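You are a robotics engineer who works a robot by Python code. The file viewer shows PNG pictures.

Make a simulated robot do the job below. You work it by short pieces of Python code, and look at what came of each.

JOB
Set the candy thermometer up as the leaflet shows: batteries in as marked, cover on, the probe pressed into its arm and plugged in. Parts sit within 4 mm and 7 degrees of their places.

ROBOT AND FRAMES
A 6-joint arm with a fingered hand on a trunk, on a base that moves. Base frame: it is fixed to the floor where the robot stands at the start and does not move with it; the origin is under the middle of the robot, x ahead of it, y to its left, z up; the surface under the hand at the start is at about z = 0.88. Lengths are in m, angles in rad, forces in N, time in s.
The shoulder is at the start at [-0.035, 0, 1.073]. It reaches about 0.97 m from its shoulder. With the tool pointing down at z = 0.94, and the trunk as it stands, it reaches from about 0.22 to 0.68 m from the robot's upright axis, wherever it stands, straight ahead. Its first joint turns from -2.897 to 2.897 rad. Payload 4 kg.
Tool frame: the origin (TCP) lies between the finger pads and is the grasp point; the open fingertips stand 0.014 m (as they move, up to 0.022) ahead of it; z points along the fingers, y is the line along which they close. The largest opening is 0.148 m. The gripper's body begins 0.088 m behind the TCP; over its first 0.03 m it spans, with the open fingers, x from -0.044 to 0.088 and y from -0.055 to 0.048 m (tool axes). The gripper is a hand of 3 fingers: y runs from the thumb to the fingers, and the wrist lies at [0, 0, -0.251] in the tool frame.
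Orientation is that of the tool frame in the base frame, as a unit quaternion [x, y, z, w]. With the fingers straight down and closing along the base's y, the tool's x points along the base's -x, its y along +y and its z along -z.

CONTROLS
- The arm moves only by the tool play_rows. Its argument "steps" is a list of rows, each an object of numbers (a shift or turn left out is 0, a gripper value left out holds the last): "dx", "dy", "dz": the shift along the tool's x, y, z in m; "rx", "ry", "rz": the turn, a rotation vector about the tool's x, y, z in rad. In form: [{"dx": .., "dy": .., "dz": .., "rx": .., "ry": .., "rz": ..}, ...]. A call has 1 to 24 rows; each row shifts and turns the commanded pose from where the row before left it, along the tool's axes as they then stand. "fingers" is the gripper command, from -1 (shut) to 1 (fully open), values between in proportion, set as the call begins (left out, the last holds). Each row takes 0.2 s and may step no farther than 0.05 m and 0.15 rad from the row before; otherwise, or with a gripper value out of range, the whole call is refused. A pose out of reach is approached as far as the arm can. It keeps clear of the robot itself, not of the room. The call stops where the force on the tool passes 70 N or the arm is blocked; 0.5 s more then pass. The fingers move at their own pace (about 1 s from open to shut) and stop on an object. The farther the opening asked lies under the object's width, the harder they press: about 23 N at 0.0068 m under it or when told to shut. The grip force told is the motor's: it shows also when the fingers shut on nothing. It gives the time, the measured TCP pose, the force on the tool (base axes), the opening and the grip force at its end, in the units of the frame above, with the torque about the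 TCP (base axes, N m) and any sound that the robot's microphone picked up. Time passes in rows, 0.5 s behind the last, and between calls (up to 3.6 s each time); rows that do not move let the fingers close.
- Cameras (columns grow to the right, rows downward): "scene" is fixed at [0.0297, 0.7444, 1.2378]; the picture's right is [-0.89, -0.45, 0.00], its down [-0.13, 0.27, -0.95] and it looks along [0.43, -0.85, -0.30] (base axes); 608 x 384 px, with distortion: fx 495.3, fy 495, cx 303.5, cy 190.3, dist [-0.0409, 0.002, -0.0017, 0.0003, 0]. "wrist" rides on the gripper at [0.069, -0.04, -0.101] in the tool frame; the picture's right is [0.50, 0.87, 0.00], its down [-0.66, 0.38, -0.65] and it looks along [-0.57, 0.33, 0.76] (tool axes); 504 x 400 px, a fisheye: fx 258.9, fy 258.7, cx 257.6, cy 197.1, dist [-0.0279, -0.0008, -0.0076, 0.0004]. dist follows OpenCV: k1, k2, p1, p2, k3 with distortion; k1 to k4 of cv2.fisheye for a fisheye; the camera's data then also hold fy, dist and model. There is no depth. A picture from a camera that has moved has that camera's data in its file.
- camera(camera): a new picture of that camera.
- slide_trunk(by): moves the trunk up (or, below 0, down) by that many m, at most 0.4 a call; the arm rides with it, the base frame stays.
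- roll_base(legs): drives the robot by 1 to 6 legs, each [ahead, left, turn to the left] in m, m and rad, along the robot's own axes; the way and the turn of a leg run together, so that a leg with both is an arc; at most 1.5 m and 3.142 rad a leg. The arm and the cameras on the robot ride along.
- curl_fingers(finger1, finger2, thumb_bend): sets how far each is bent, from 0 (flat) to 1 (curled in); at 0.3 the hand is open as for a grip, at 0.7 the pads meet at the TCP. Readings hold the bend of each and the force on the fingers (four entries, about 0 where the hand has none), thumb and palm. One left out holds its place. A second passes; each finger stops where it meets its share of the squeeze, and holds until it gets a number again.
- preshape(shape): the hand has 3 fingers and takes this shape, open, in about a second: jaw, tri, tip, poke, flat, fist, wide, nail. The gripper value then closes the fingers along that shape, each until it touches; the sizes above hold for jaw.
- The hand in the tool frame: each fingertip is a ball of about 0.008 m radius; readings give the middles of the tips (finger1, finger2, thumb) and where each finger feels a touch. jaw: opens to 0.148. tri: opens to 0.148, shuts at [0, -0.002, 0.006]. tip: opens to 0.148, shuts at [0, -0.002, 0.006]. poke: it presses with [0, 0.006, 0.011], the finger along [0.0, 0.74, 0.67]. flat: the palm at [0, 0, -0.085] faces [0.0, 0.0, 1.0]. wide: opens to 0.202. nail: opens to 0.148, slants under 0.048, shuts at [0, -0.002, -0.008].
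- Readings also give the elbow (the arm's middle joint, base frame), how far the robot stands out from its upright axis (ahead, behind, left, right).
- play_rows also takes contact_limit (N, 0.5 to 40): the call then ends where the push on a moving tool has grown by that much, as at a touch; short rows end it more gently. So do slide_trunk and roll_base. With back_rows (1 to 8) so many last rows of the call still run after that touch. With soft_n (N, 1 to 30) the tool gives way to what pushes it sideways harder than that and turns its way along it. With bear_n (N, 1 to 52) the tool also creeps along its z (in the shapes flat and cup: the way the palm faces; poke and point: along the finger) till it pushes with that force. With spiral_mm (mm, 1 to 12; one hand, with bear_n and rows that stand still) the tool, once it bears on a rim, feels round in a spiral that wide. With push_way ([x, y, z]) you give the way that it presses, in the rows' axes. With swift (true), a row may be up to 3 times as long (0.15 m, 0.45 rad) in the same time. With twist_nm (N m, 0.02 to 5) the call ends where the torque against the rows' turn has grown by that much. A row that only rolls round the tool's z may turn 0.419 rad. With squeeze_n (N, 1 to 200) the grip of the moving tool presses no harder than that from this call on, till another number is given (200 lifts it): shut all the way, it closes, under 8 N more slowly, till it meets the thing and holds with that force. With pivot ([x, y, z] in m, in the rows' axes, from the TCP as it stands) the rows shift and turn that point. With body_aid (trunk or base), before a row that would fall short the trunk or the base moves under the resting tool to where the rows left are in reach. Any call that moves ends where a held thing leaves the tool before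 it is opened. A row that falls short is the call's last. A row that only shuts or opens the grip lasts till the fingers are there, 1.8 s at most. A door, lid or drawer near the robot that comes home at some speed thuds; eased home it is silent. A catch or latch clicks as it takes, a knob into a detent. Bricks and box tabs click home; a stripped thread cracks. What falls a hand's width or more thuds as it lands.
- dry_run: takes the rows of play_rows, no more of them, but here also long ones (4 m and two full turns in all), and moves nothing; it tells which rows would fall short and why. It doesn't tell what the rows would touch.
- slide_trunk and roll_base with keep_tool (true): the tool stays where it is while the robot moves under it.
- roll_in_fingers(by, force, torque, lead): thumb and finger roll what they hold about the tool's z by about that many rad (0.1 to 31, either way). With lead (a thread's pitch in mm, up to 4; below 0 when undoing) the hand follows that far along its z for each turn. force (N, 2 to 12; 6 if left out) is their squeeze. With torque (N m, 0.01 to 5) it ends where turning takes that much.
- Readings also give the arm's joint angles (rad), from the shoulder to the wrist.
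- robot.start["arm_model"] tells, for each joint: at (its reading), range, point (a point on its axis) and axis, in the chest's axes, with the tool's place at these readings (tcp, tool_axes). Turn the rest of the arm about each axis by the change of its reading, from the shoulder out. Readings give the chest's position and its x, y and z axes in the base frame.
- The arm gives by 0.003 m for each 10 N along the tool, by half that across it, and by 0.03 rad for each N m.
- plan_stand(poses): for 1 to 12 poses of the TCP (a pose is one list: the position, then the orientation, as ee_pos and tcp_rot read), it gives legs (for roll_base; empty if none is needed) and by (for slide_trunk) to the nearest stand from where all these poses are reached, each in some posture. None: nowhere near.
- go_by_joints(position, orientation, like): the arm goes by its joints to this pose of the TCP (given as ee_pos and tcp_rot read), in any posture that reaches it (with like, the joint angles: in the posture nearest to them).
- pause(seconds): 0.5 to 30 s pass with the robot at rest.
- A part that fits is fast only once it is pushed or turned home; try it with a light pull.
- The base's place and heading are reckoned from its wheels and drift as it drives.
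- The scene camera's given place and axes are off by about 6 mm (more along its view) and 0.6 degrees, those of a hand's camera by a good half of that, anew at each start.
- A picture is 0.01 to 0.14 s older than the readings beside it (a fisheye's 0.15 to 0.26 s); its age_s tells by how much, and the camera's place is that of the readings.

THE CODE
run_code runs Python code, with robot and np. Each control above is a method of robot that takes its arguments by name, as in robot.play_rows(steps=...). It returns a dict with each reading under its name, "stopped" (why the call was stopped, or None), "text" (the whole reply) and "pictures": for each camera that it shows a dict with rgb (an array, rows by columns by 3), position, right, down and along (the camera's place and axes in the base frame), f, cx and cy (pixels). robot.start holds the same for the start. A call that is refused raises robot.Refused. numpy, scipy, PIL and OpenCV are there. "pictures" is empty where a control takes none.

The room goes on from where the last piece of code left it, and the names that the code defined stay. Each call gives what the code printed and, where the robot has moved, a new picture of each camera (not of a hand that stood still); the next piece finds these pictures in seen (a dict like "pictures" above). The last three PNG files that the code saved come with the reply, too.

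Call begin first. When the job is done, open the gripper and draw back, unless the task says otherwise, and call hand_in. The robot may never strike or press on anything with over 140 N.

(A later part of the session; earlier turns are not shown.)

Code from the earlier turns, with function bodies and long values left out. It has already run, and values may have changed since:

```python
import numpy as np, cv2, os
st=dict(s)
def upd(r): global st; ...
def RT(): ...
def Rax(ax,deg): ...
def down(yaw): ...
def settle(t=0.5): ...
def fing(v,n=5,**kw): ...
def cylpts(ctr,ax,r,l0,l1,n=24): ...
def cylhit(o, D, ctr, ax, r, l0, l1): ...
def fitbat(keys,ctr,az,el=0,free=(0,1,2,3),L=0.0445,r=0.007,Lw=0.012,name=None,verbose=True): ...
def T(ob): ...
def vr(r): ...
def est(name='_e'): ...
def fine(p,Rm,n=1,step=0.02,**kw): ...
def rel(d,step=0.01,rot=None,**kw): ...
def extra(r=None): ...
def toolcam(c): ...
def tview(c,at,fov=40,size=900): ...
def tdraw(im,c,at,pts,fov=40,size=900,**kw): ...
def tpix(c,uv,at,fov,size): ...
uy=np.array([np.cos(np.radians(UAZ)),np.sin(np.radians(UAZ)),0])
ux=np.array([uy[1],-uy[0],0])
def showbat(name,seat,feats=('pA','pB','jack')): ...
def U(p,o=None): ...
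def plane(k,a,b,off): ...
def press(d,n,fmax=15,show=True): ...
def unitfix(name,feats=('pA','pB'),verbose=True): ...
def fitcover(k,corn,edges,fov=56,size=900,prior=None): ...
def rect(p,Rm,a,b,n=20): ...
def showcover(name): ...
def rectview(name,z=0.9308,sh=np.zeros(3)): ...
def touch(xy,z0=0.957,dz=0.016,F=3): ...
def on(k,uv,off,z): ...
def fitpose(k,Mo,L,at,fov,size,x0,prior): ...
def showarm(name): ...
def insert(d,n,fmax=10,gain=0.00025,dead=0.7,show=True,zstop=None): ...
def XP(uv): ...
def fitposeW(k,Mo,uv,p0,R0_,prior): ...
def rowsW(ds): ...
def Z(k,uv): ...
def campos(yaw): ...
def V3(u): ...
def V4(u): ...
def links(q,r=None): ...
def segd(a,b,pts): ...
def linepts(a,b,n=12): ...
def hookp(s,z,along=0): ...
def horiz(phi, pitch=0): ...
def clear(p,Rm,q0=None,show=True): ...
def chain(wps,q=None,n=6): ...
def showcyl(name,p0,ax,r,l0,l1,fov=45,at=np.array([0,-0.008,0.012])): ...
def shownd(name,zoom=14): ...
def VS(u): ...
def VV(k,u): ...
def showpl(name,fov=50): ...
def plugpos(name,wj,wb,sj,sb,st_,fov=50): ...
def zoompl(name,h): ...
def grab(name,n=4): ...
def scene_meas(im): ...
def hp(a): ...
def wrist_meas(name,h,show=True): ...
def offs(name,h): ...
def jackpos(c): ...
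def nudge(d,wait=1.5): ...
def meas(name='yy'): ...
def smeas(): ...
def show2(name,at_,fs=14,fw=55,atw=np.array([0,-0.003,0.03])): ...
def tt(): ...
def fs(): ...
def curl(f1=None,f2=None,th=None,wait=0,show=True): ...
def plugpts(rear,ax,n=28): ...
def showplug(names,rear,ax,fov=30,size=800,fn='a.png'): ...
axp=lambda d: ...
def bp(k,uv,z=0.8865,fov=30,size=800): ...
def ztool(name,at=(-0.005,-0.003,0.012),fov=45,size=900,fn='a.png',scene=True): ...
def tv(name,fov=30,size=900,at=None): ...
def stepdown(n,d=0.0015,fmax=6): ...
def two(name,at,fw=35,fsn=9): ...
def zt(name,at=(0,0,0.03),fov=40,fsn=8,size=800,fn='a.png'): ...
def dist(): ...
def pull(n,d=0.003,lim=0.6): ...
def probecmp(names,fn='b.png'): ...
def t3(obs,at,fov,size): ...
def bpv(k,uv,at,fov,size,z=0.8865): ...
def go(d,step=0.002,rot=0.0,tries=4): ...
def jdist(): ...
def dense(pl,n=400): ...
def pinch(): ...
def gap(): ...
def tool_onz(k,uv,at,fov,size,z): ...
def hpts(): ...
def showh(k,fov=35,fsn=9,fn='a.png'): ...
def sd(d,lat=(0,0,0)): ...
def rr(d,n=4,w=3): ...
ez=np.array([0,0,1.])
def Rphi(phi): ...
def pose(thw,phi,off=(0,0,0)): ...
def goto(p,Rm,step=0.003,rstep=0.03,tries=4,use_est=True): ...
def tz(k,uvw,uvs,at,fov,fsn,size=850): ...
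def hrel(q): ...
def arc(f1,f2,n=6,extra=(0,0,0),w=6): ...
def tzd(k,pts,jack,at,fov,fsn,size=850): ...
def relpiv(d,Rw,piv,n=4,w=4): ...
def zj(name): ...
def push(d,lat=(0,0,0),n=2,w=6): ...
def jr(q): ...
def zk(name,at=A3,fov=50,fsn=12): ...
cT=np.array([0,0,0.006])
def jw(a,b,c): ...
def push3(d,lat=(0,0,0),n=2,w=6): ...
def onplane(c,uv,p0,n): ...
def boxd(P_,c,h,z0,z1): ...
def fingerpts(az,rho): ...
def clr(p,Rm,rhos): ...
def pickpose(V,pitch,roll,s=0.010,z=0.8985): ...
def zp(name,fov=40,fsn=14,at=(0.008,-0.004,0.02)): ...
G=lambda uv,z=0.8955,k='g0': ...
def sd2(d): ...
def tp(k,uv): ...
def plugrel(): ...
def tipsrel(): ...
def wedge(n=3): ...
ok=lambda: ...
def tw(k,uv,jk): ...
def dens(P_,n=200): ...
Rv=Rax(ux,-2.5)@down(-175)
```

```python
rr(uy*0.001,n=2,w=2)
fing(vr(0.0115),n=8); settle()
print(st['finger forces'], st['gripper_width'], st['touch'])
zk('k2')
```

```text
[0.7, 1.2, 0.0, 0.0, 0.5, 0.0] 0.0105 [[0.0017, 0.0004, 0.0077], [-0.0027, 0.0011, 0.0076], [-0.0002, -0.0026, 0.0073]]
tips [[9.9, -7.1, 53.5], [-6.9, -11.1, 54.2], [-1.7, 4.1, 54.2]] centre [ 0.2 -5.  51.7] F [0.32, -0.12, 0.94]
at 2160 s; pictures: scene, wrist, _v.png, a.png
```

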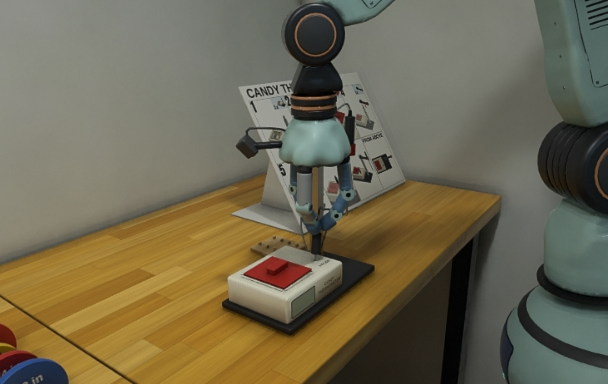

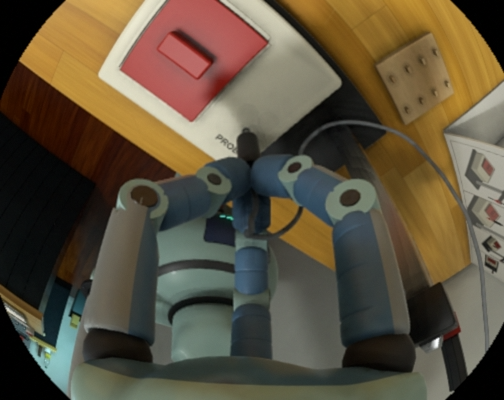

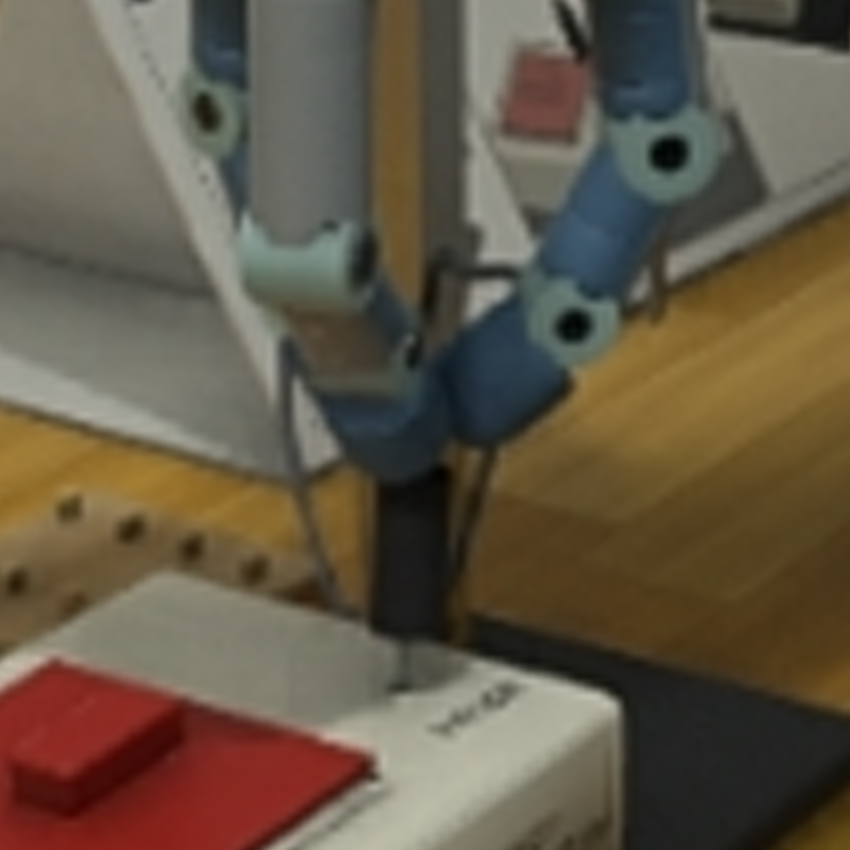

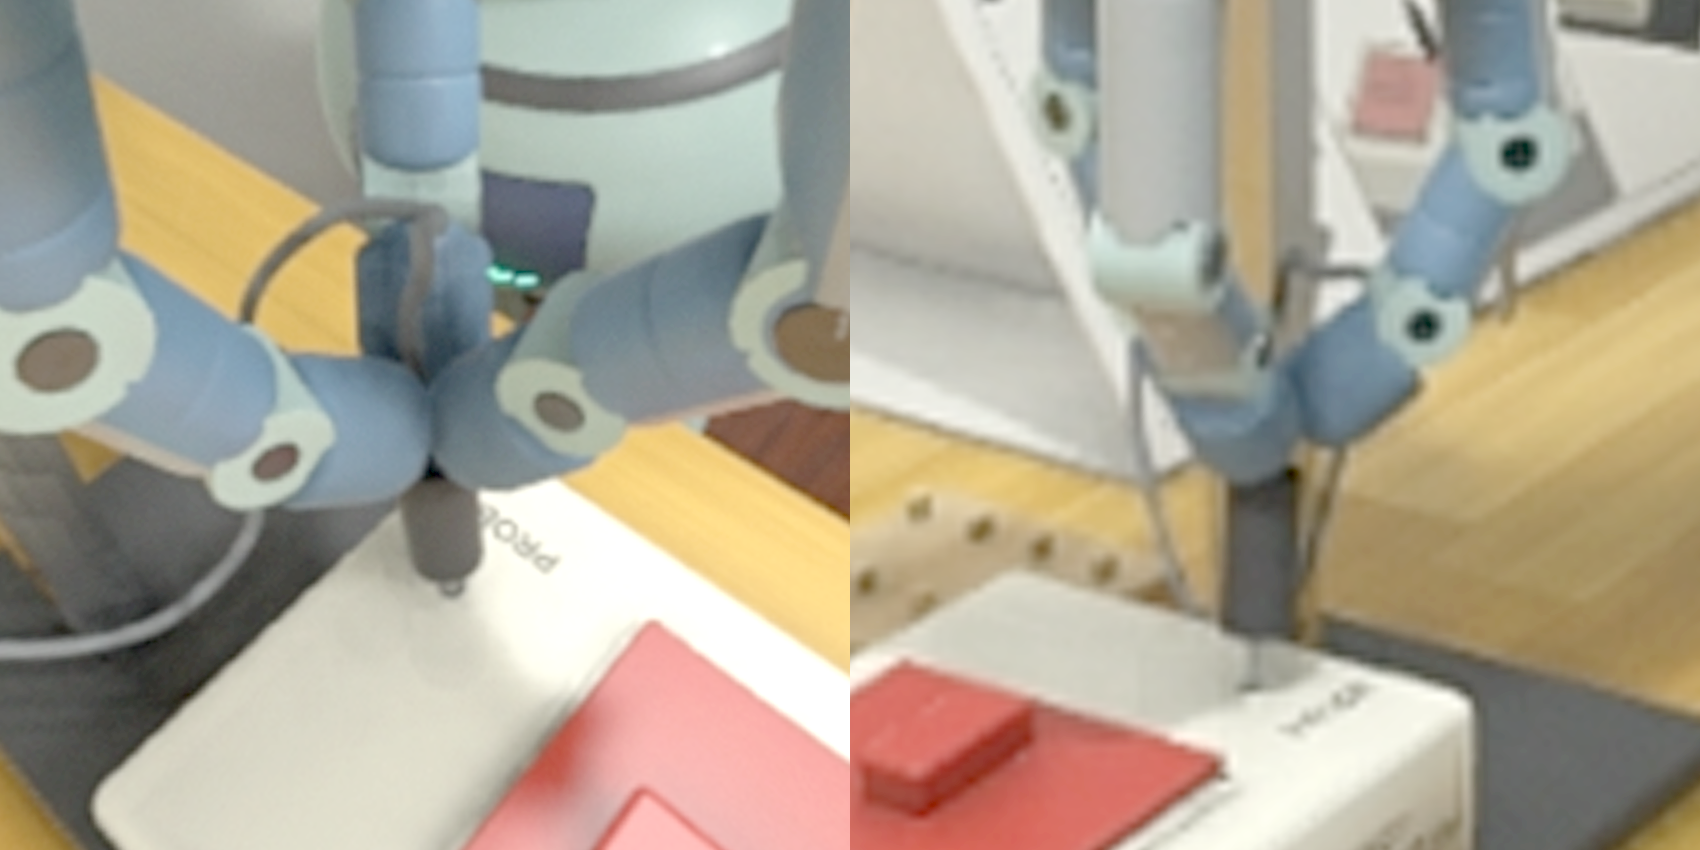

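```python
for i in range(3):
    F=push3(0.0,lat=uy*0.0015)
zk('k3')
```

```text
centre [ 0.2 -3.9 51.6] tips [ 0.4 -3.5 53.9] F ux -0.2 uy -0.2 z 0.5 0.7 1.1 0.7 None {"joints allow a turn about the tool's z of": [0.873, -5.061]}
centre [-2.  -1.9 50.8] tips [-1.7 -1.5 53. ] F ux 0.0 uy -0.1 z 1.3 0.9 1.5 0.7 None {"joints allow a turn about the tool's z of": [0.873, -5.061]}
centre [-0.7 -0.4 51.7] tips [-0.5 -0.1 53.9] F ux 0.1 uy -0.0 z 0.2 0.8 1.2 0.5 None {"joints allow a turn about the tool's z of": [0.873, -5.061]}
tips [[9.0, -2.5, 53.5], [-7.8, -6.5, 54.2], [-2.6, 8.7, 54.2]] centre [-0.7 -0.4 51.7] F [0.05, 0.01, -0.04]
at 2166 s; pictures: scene, wrist, _v.png, a.png
```

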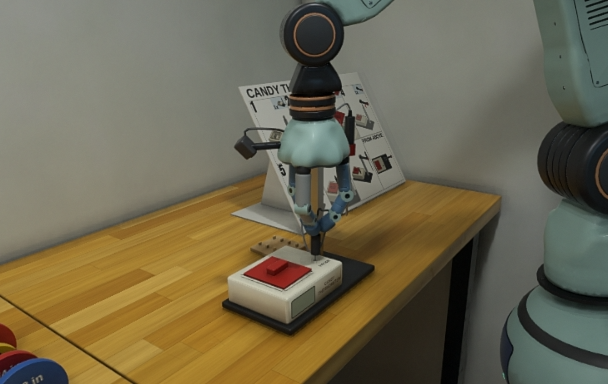

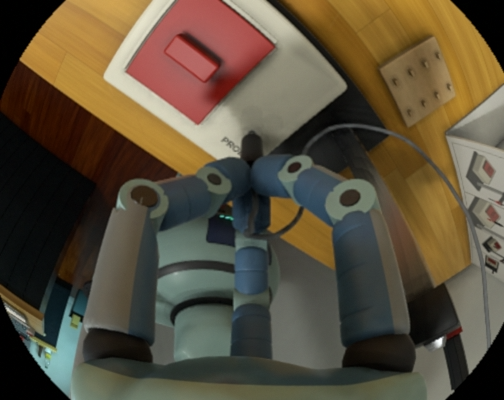

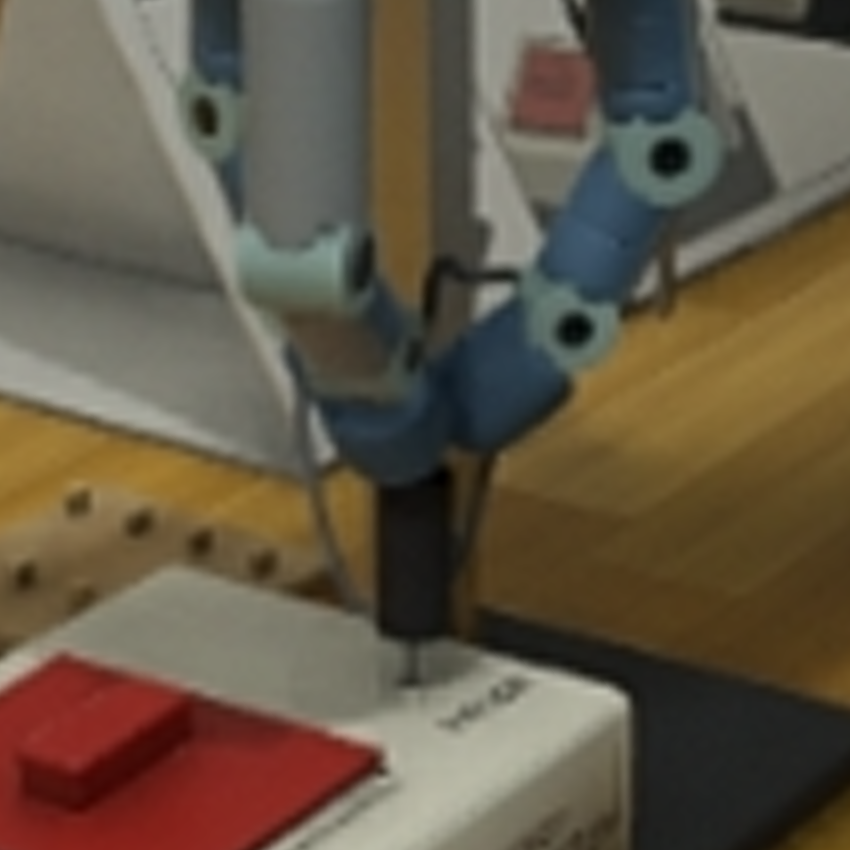

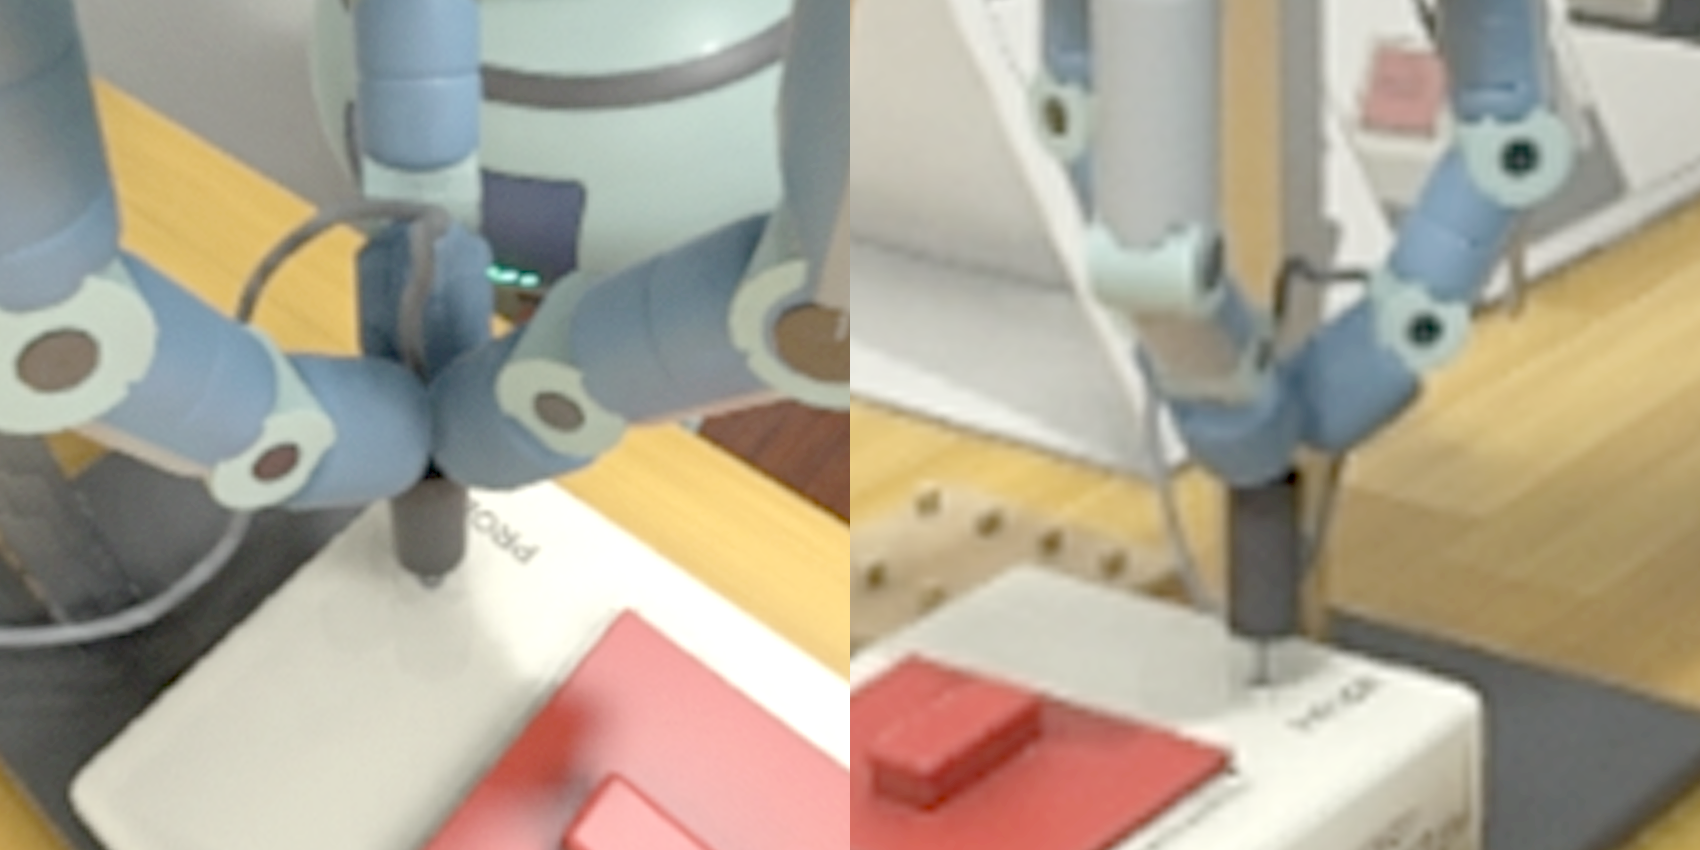

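```python
def push3(d,lat=(0,0,0),n=2,w=6):
    rows=[dict(zip(('dx','dy','dz'),map(float,RT().T@(np.array(lat)-ez*d)/n)))]*n+[{}]*w
    r=robot.play_rows(steps=rows); upd(r); F=np.array(st.get('mean force',st['ft_force']))
    extra={k:r[k] for k in r if k not in ('text','pictures','stopped','time','ee_pos','tcp_rot','ft_force','mean force','moment','gripper_width','grip_force','shape','bend','finger forces','fingertips','touch','joint angles','elbow','trunk travel left (down, up)','robot x, y, heading','stands out','chest position','chest axes',"joints allow a turn about the tool's z of")}
    ff=st['finger forces']; tc=st.get('touch')
    p,Rm=est()
    print('centre',jr(p+Rm@cT),'tips',jr(p+Rm@tt().mean(0)),'F ux %.1f uy %.1f z %.1f'%(F@ux,F@uy,F[2]),ff[0],ff[1],ff[4],r['stopped'],extra)
    print('    touch',[None if t is None or len(t)!=3 else jr(p+Rm@np.array(t)).tolist() for t in tc])
    return F
for i in range(3):
    F=push3(0.001,lat=ux*0.0002 if i<2 else (0,0,0))
    if F[2]>6: break
zk('k4')
```

```text
centre [-0.6 -0.3 51.2] tips [-0.3  0.  53.4] F ux 0.0 uy -0.1 z 1.6 0.8 1.5 0.6 None {}
    touch [[1.3, -1.0, 50.2], [-3.4, -2.4, 50.8], [-1.5, 1.1, 50.3]]
centre [-0.9 -0.5 50.8] tips [-0.6 -0.1 53. ] F ux -0.1 uy 0.0 z 2.1 1.0 1.5 0.7 None {}
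    touch [[1.4, -0.8, 50.4], [-3.6, -1.8, 50.4], [-1.8, 1.8, 50.2]]
centre [-0.2 -1.  49. ] tips [ 0.4 -0.5 51.4] F ux 0.1 uy -0.0 z 3.3 1.0 1.9 0.9 None {}
    touch [[1.8, -1.6, 48.1], [-2.6, -3.3, 47.4], [-0.9, -0.1, 48.2]]
tips [[9.5, -3.1, 50.8], [-6.2, -6.3, 52.0], [-2.1, 8.1, 51.5]] centre [-0.2 -1.  49. ] F [-0.22, -0.24, 3.17]
at 2171 s; pictures: scene, wrist, _v.png, a.png
```

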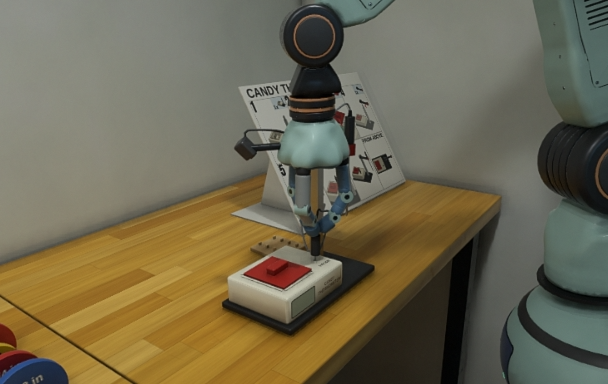

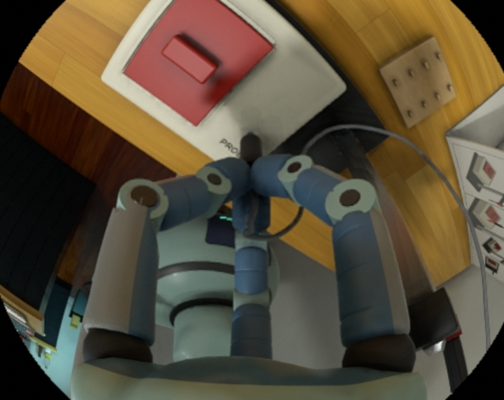

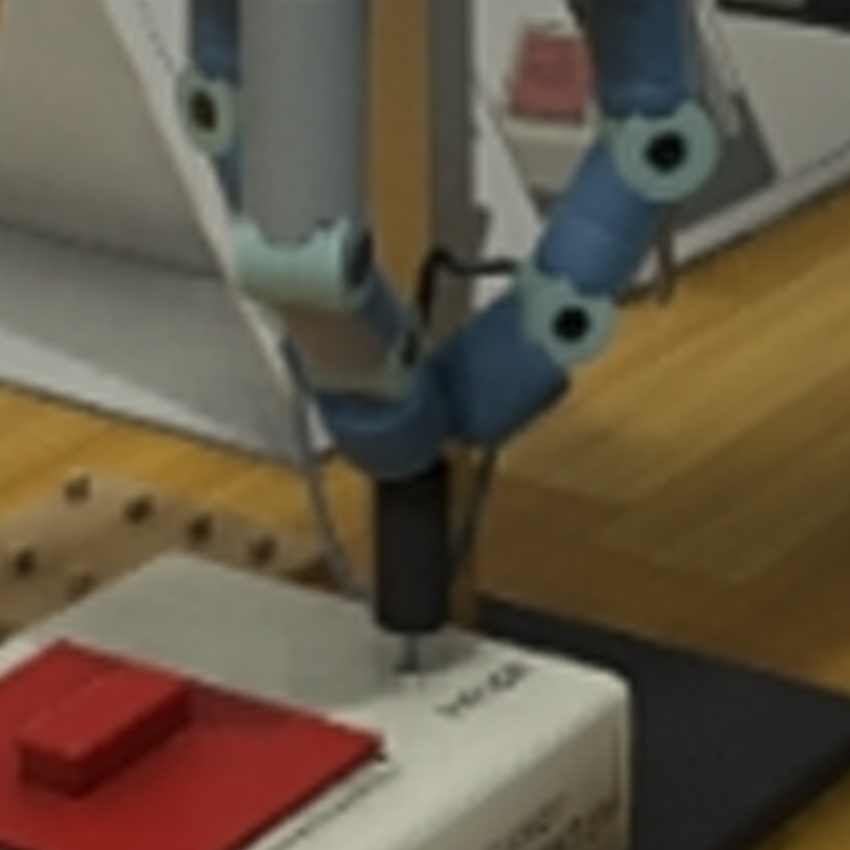

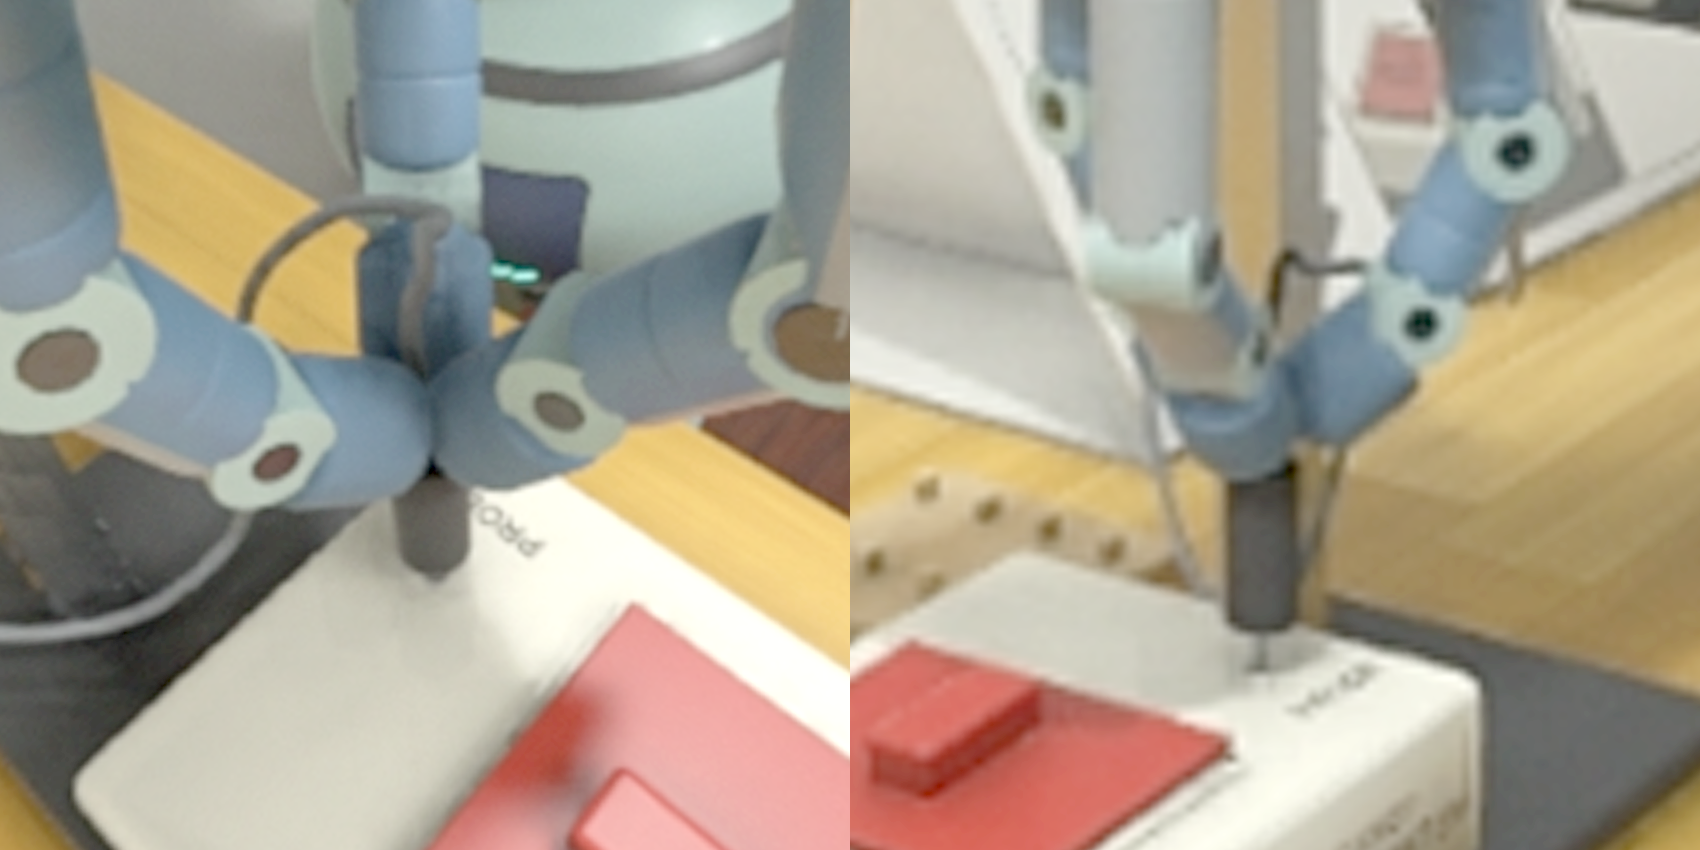

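```python
for i in range(3):
    F=push3(0.001,lat=uy*0.0002)
    if F[2]>9: break
zk('k5')
```

```text
centre [-0.3 -1.  47.8] tips [ 0.4 -0.5 50.2] F ux 0.1 uy 0.0 z 2.6 1.1 1.7 1.1 None {}
    touch [[2.1, -1.0, 46.6], [-2.9, -2.3, 46.5], [-0.4, 1.0, 46.7]]
centre [-0.3 -0.3 47.9] tips [ 0.3  0.3 50.3] F ux -0.1 uy -0.0 z 2.3 1.0 1.9 1.2 None {}
    touch [[1.3, -0.8, 47.0], [-2.6, -1.6, 46.2], [-1.0, 1.8, 46.7]]
centre [-0.  -0.1 46.4] tips [ 0.6  0.5 48.8] F ux -0.2 uy -0.0 z 3.2 1.1 2.1 1.3 None {}
    touch [[2.1, -0.9, 45.4], [-2.9, -1.8, 46.0], [-0.1, 2.3, 45.2]]
tips [[9.7, -2.2, 48.1], [-6.0, -5.4, 49.4], [-1.9, 9.0, 48.8]] centre [-0.  -0.1 46.4] F [-0.36, -0.29, 2.76]
at 2177 s; pictures: scene, wrist, _v.png, a.png
```

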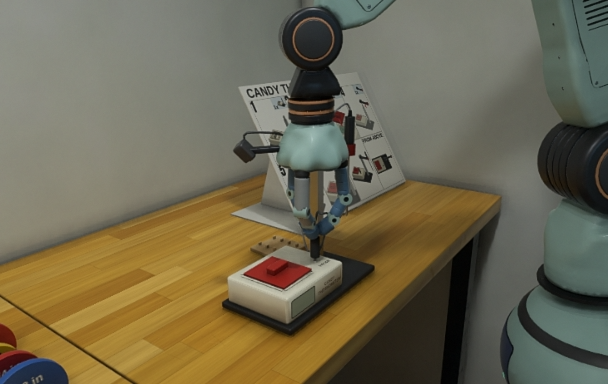

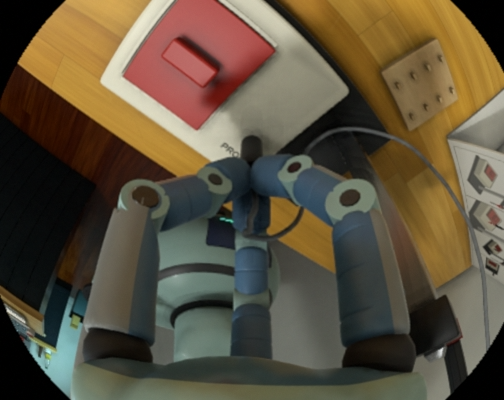

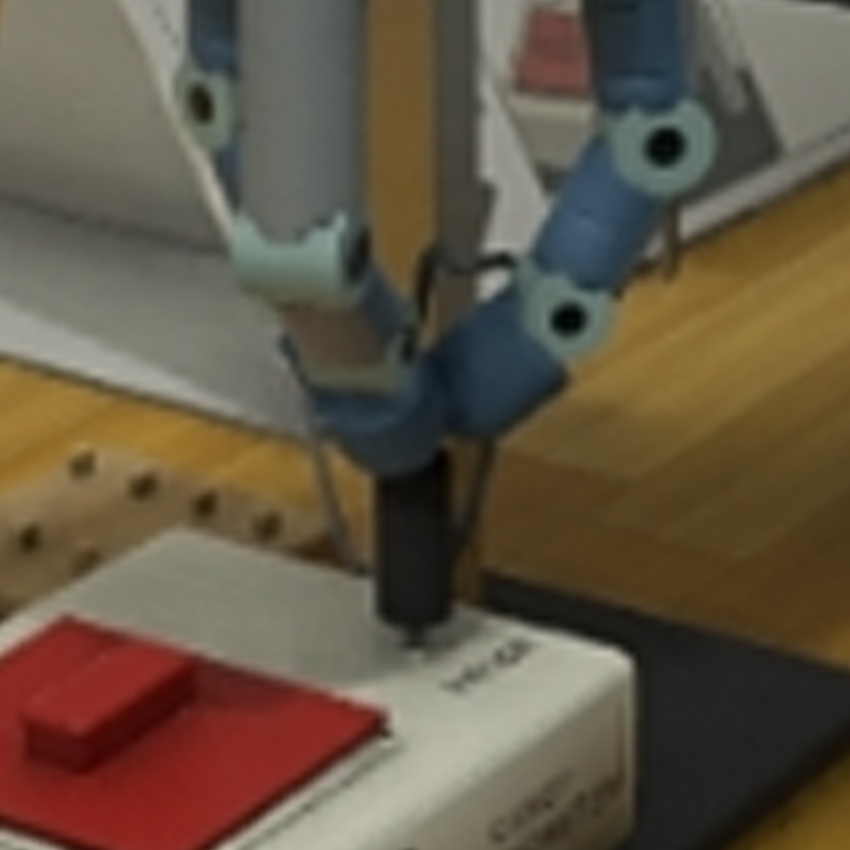

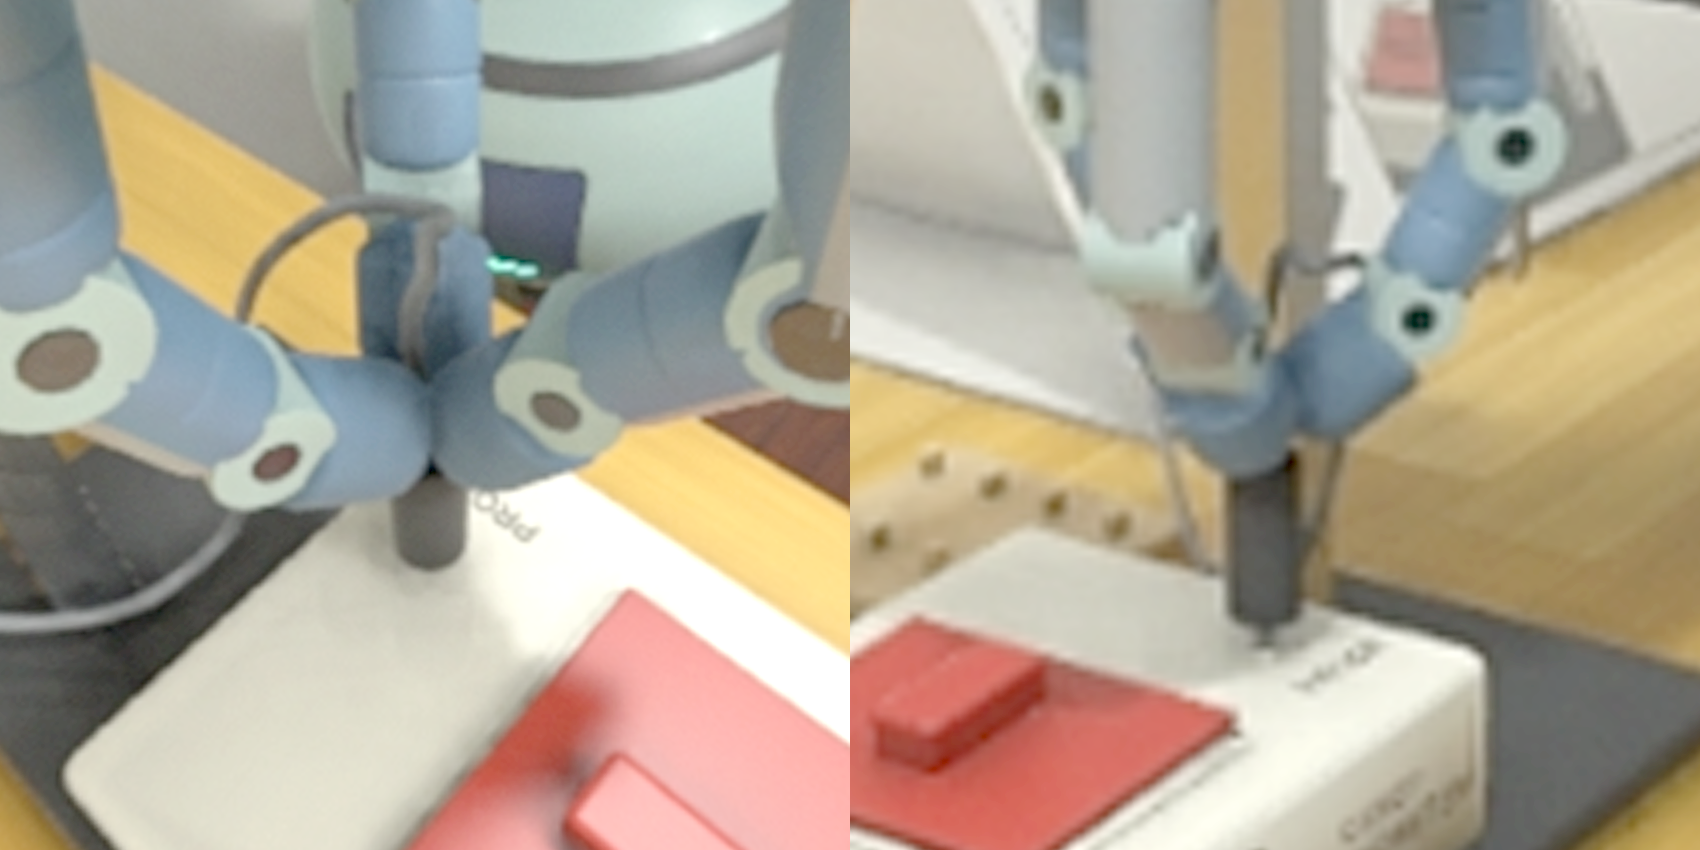

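```python
for i in range(5):
    F=push3(0.001)
    if F[2]>8: break
zk('k6')
```

```text
centre [-0.3 -0.2 45.6] tips [ 0.3  0.3 48. ] F ux -0.2 uy 0.1 z 4.4 1.3 2.5 1.4 None {}
    touch [[2.2, -0.9, 44.0], [-2.4, -2.1, 44.3], [-1.4, 2.3, 45.6]]
centre [-0.2 -0.1 45.3] tips [ 0.4  0.4 47.7] F ux -0.2 uy -0.3 z 5.2 1.6 2.6 1.7 None {}
    touch [[1.4, -1.0, 45.9], [-2.6, -1.3, 45.5], [-0.0, 1.5, 45.4]]
centre [ 1.  -0.2 43.6] tips [ 1.5  0.3 46.4] F ux 0.1 uy -0.1 z 5.6 1.7 2.7 1.8 None {}
    touch [[2.4, -1.1, 43.4], [-2.3, -1.1, 44.1], [0.5, 1.4, 43.8]]
centre [ 0.  -0.7 44. ] tips [ 0.5 -0.2 46.8] F ux -0.0 uy -0.2 z 5.8 1.7 2.6 1.8 None {}
    touch [[1.6, -2.1, 44.1], [-2.1, -2.9, 44.0], [-0.5, 1.3, 43.5]]
centre [ 0.4 -0.7 43.7] tips [ 0.4  0.5 46.8] F ux 0.2 uy -0.0 z 8.2 2.7 3.8 2.8 None {}
    touch [[2.4, -1.5, 43.8], [-3.4, -2.9, 43.6], [0.2, 1.8, 43.5]]
tips [[8.1, -1.6, 46.6], [-5.2, -5.2, 47.7], [-1.1, 7.4, 45.2]] centre [ 0.4 -0.6 43.7] F [-0.04, 0.2, 7.86]
at 2186 s; pictures: scene, wrist, _v.png, a.png
```

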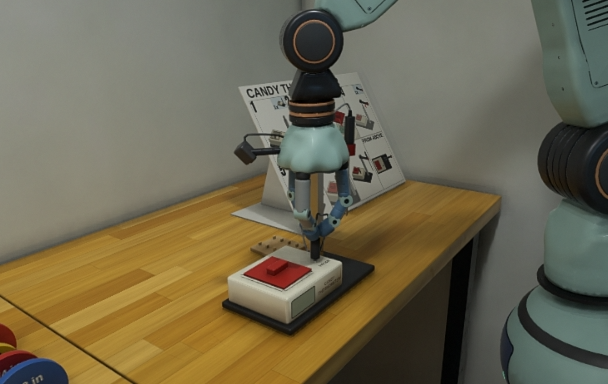

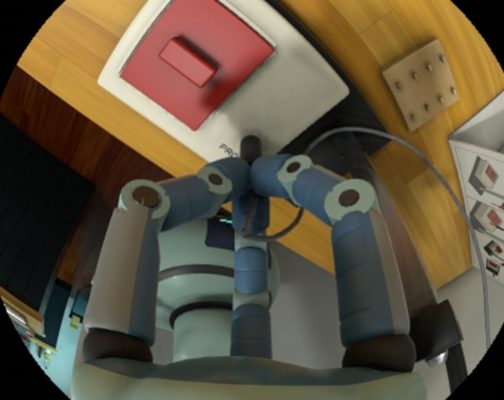

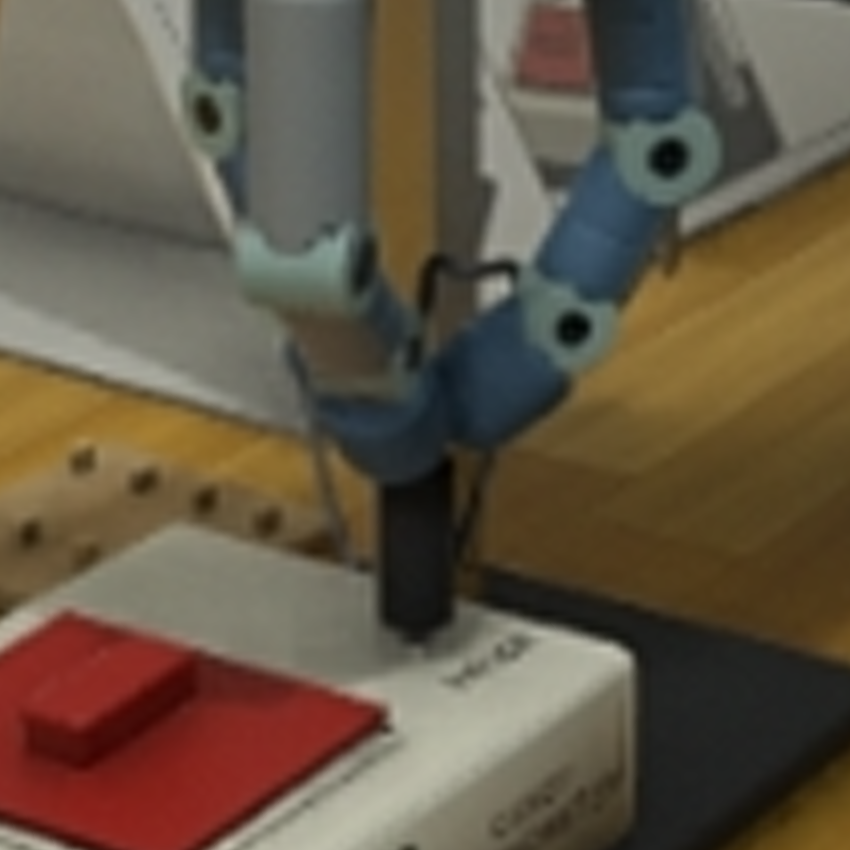

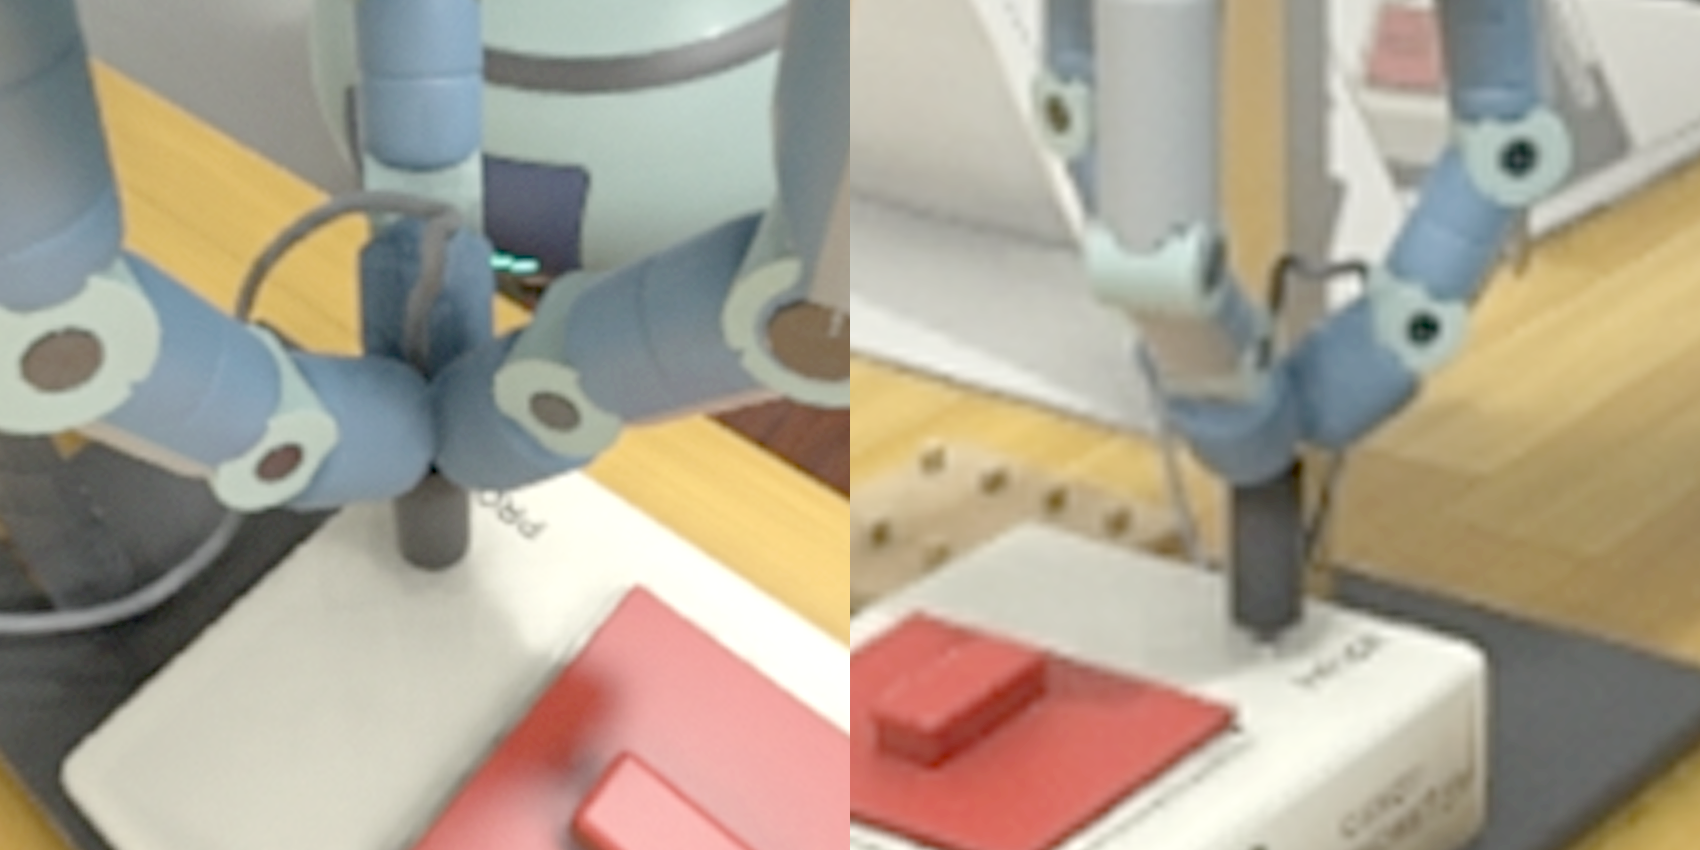

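```python
Fp=8
for i in range(5):
    F=push3(0.001)
    if F[2]>15 or F[2]<Fp-2.5: break
    Fp=F[2]
print(st['text'][-400:])
zk('k7')
```

```text
centre [ 0.4 -0.6 43.4] tips [ 0.3 -0.7 45.2] F ux 0.2 uy -0.2 z 9.8 3.0 4.0 3.0 None {}
    touch [[2.4, -1.3, 42.6], [-2.7, -1.9, 43.3], [-0.2, 1.9, 44.2]]
centre [ 1.3 -0.6 39.9] tips [ 0.6  0.1 41.8] F ux -0.0 uy -0.1 z 7.8 3.1 4.5 3.0 None {'heard': 'snap'}
    touch [[3.7, -1.8, 39.9], [-1.3, -1.9, 39.5], [0.8, 2.3, 39.7]]
centre [ 1.   0.1 39.9] tips [ 1.   0.9 42. ] F ux -0.3 uy 0.0 z 7.8 2.6 3.9 2.5 None {}
    touch [[3.1, -0.5, 40.3], [-1.9, -1.9, 40.3], [1.3, 2.3, 40.3]]
centre [ 0.5 -0.7 38.7] tips [ 0.5 -0.  40.8] F ux -0.3 uy -0.2 z 9.1 3.0 4.4 2.8 None {}
    touch [[1.9, -0.7, 39.1], [-2.3, -2.4, 38.4], [0.4, 1.2, 39.0]]
centre [ 0.1 -0.9 38.3] tips [ 0.1 -0.2 40.4] F ux 0.5 uy 0.2 z 9.8 3.6 4.2 3.2 None {}
    touch [[3.1, -2.2, 39.4], [-2.5, -2.6, 39.9], [-1.0, 2.3, 38.8]]
les: [-0.494, 0.033, 0.0, 2.138, -0.147, 0.85, 2.07]
elbow: [0.0702, 0.0235, 1.4351]
joints allow a turn about the tool's z of: [0.873, -5.061]
trunk travel left (down, up): [-0.225, 0.092]
robot x, y, heading: [-0.0025, 0.0015, -0.001]
stands out: [0.4, 0.303, 0.353, 0.26]
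chest position: [-0.0642, 0.0012, 1.0768]
chest axes: [[0.9857, 0.0, -0.1683], [0.0, 1.0, 0.0001], [0.1683, -0.0001, 0.9857]]
tips [[9.2, -1.8, 40.0], [-6.2, -6.9, 40.6], [-2.5, 8.3, 39.6]] centre [ 0.2 -0.9 37.9] F [0.38, 0.44, 9.26]
at 2196 s; pictures: scene, wrist, _v.png, a.png
```

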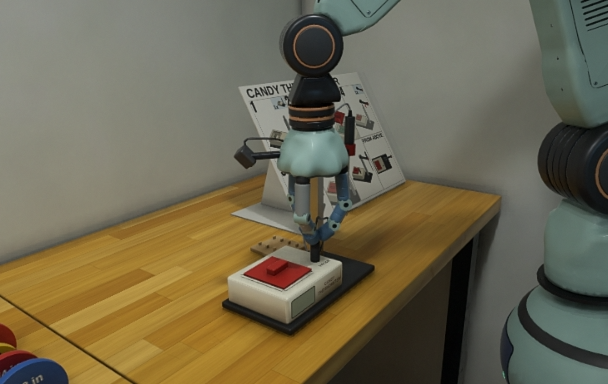

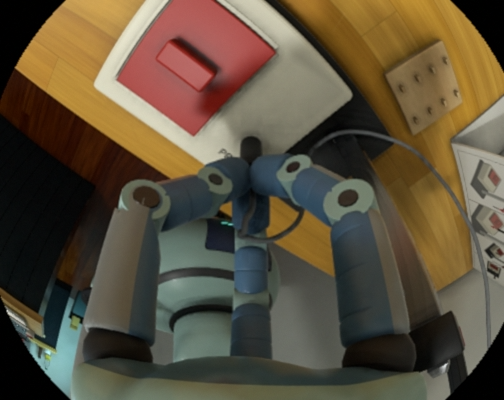

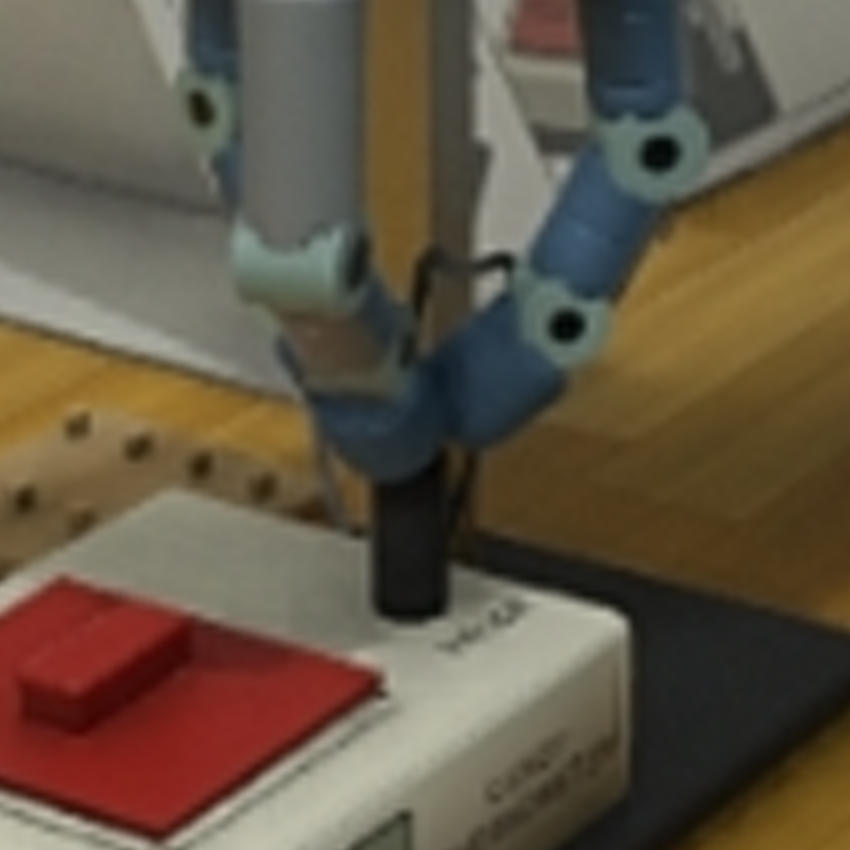

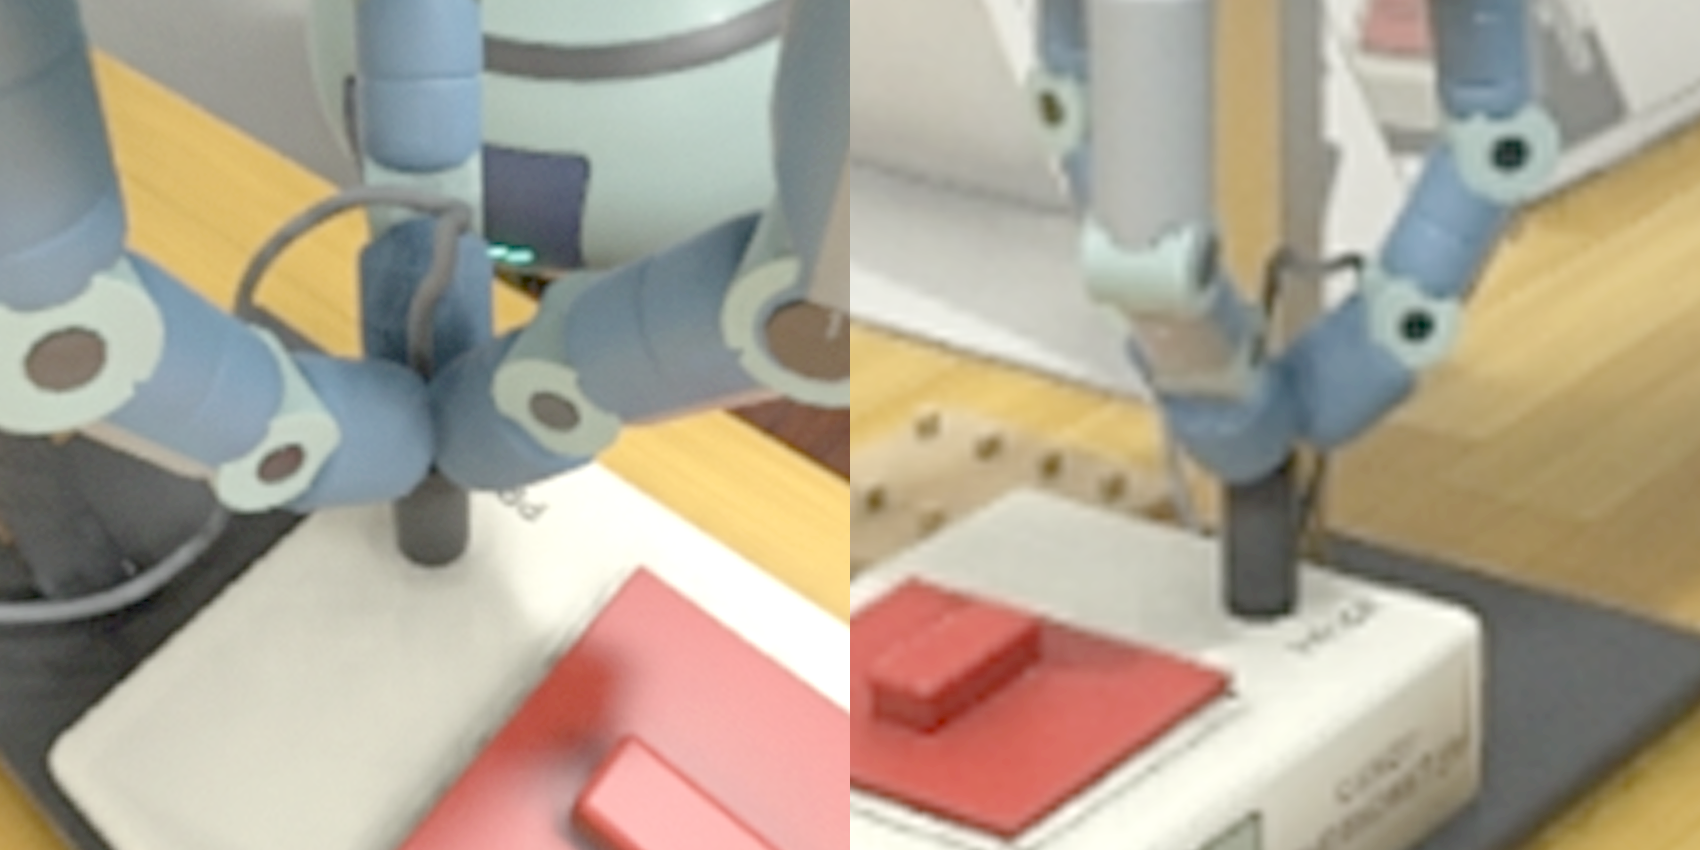

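```python
push3(-0.002); push3(-0.002)
fing(vr(0.022),n=6); settle()
print(st['finger forces'], st['text'][:300])
zk('k8')
```

```text
centre [ 0.1 -0.7 38.6] tips [ 0.2  0.1 40.8] F ux 0.6 uy 1.1 z 5.7 2.9 3.1 2.7 None {}
    touch [[2.1, -1.7, 38.6], [-2.4, -2.3, 39.2], [-0.9, 1.8, 38.7]]
centre [-0.5 -0.1 39.6] tips [-1.   0.5 40.5] F ux 0.5 uy -0.1 z 1.8 1.1 1.7 1.0 None {}
    touch [[1.7, -1.8, 38.7], [-2.4, -1.7, 38.6], [-1.0, 1.4, 39.6]]
[0.0, 0.0, 0.0, 0.0, 0.0, 0.0] time: 2201.8
ee_pos: [0.3075, 0.1596, 0.9746]
tcp_rot: [0.999, 0.044, -0.006, 0.018]
ft_force: [1.0, -0.2, -0.2]
mean force: [0.12, -0.04, 0.12]
moment: [0.02, 0.0, 0.0]
gripper_width: 0.0269
grip_force: 0.1
shape: tri
bend: [0.63, 0.63, 0.63]
finger forces: [0.0, 0.0, 0.0, 0.0, 0.0, 0.0]
fingertips
tips [[20.6, -6.3, 39.2], [-16.8, -15.2, 40.2], [-5.8, 20.6, 38.0]] centre [-0.5 -0.  39.2] F [-0.3, 0.16, -0.34]
at 2202 s; pictures: scene, wrist, _v.png, a.png
```

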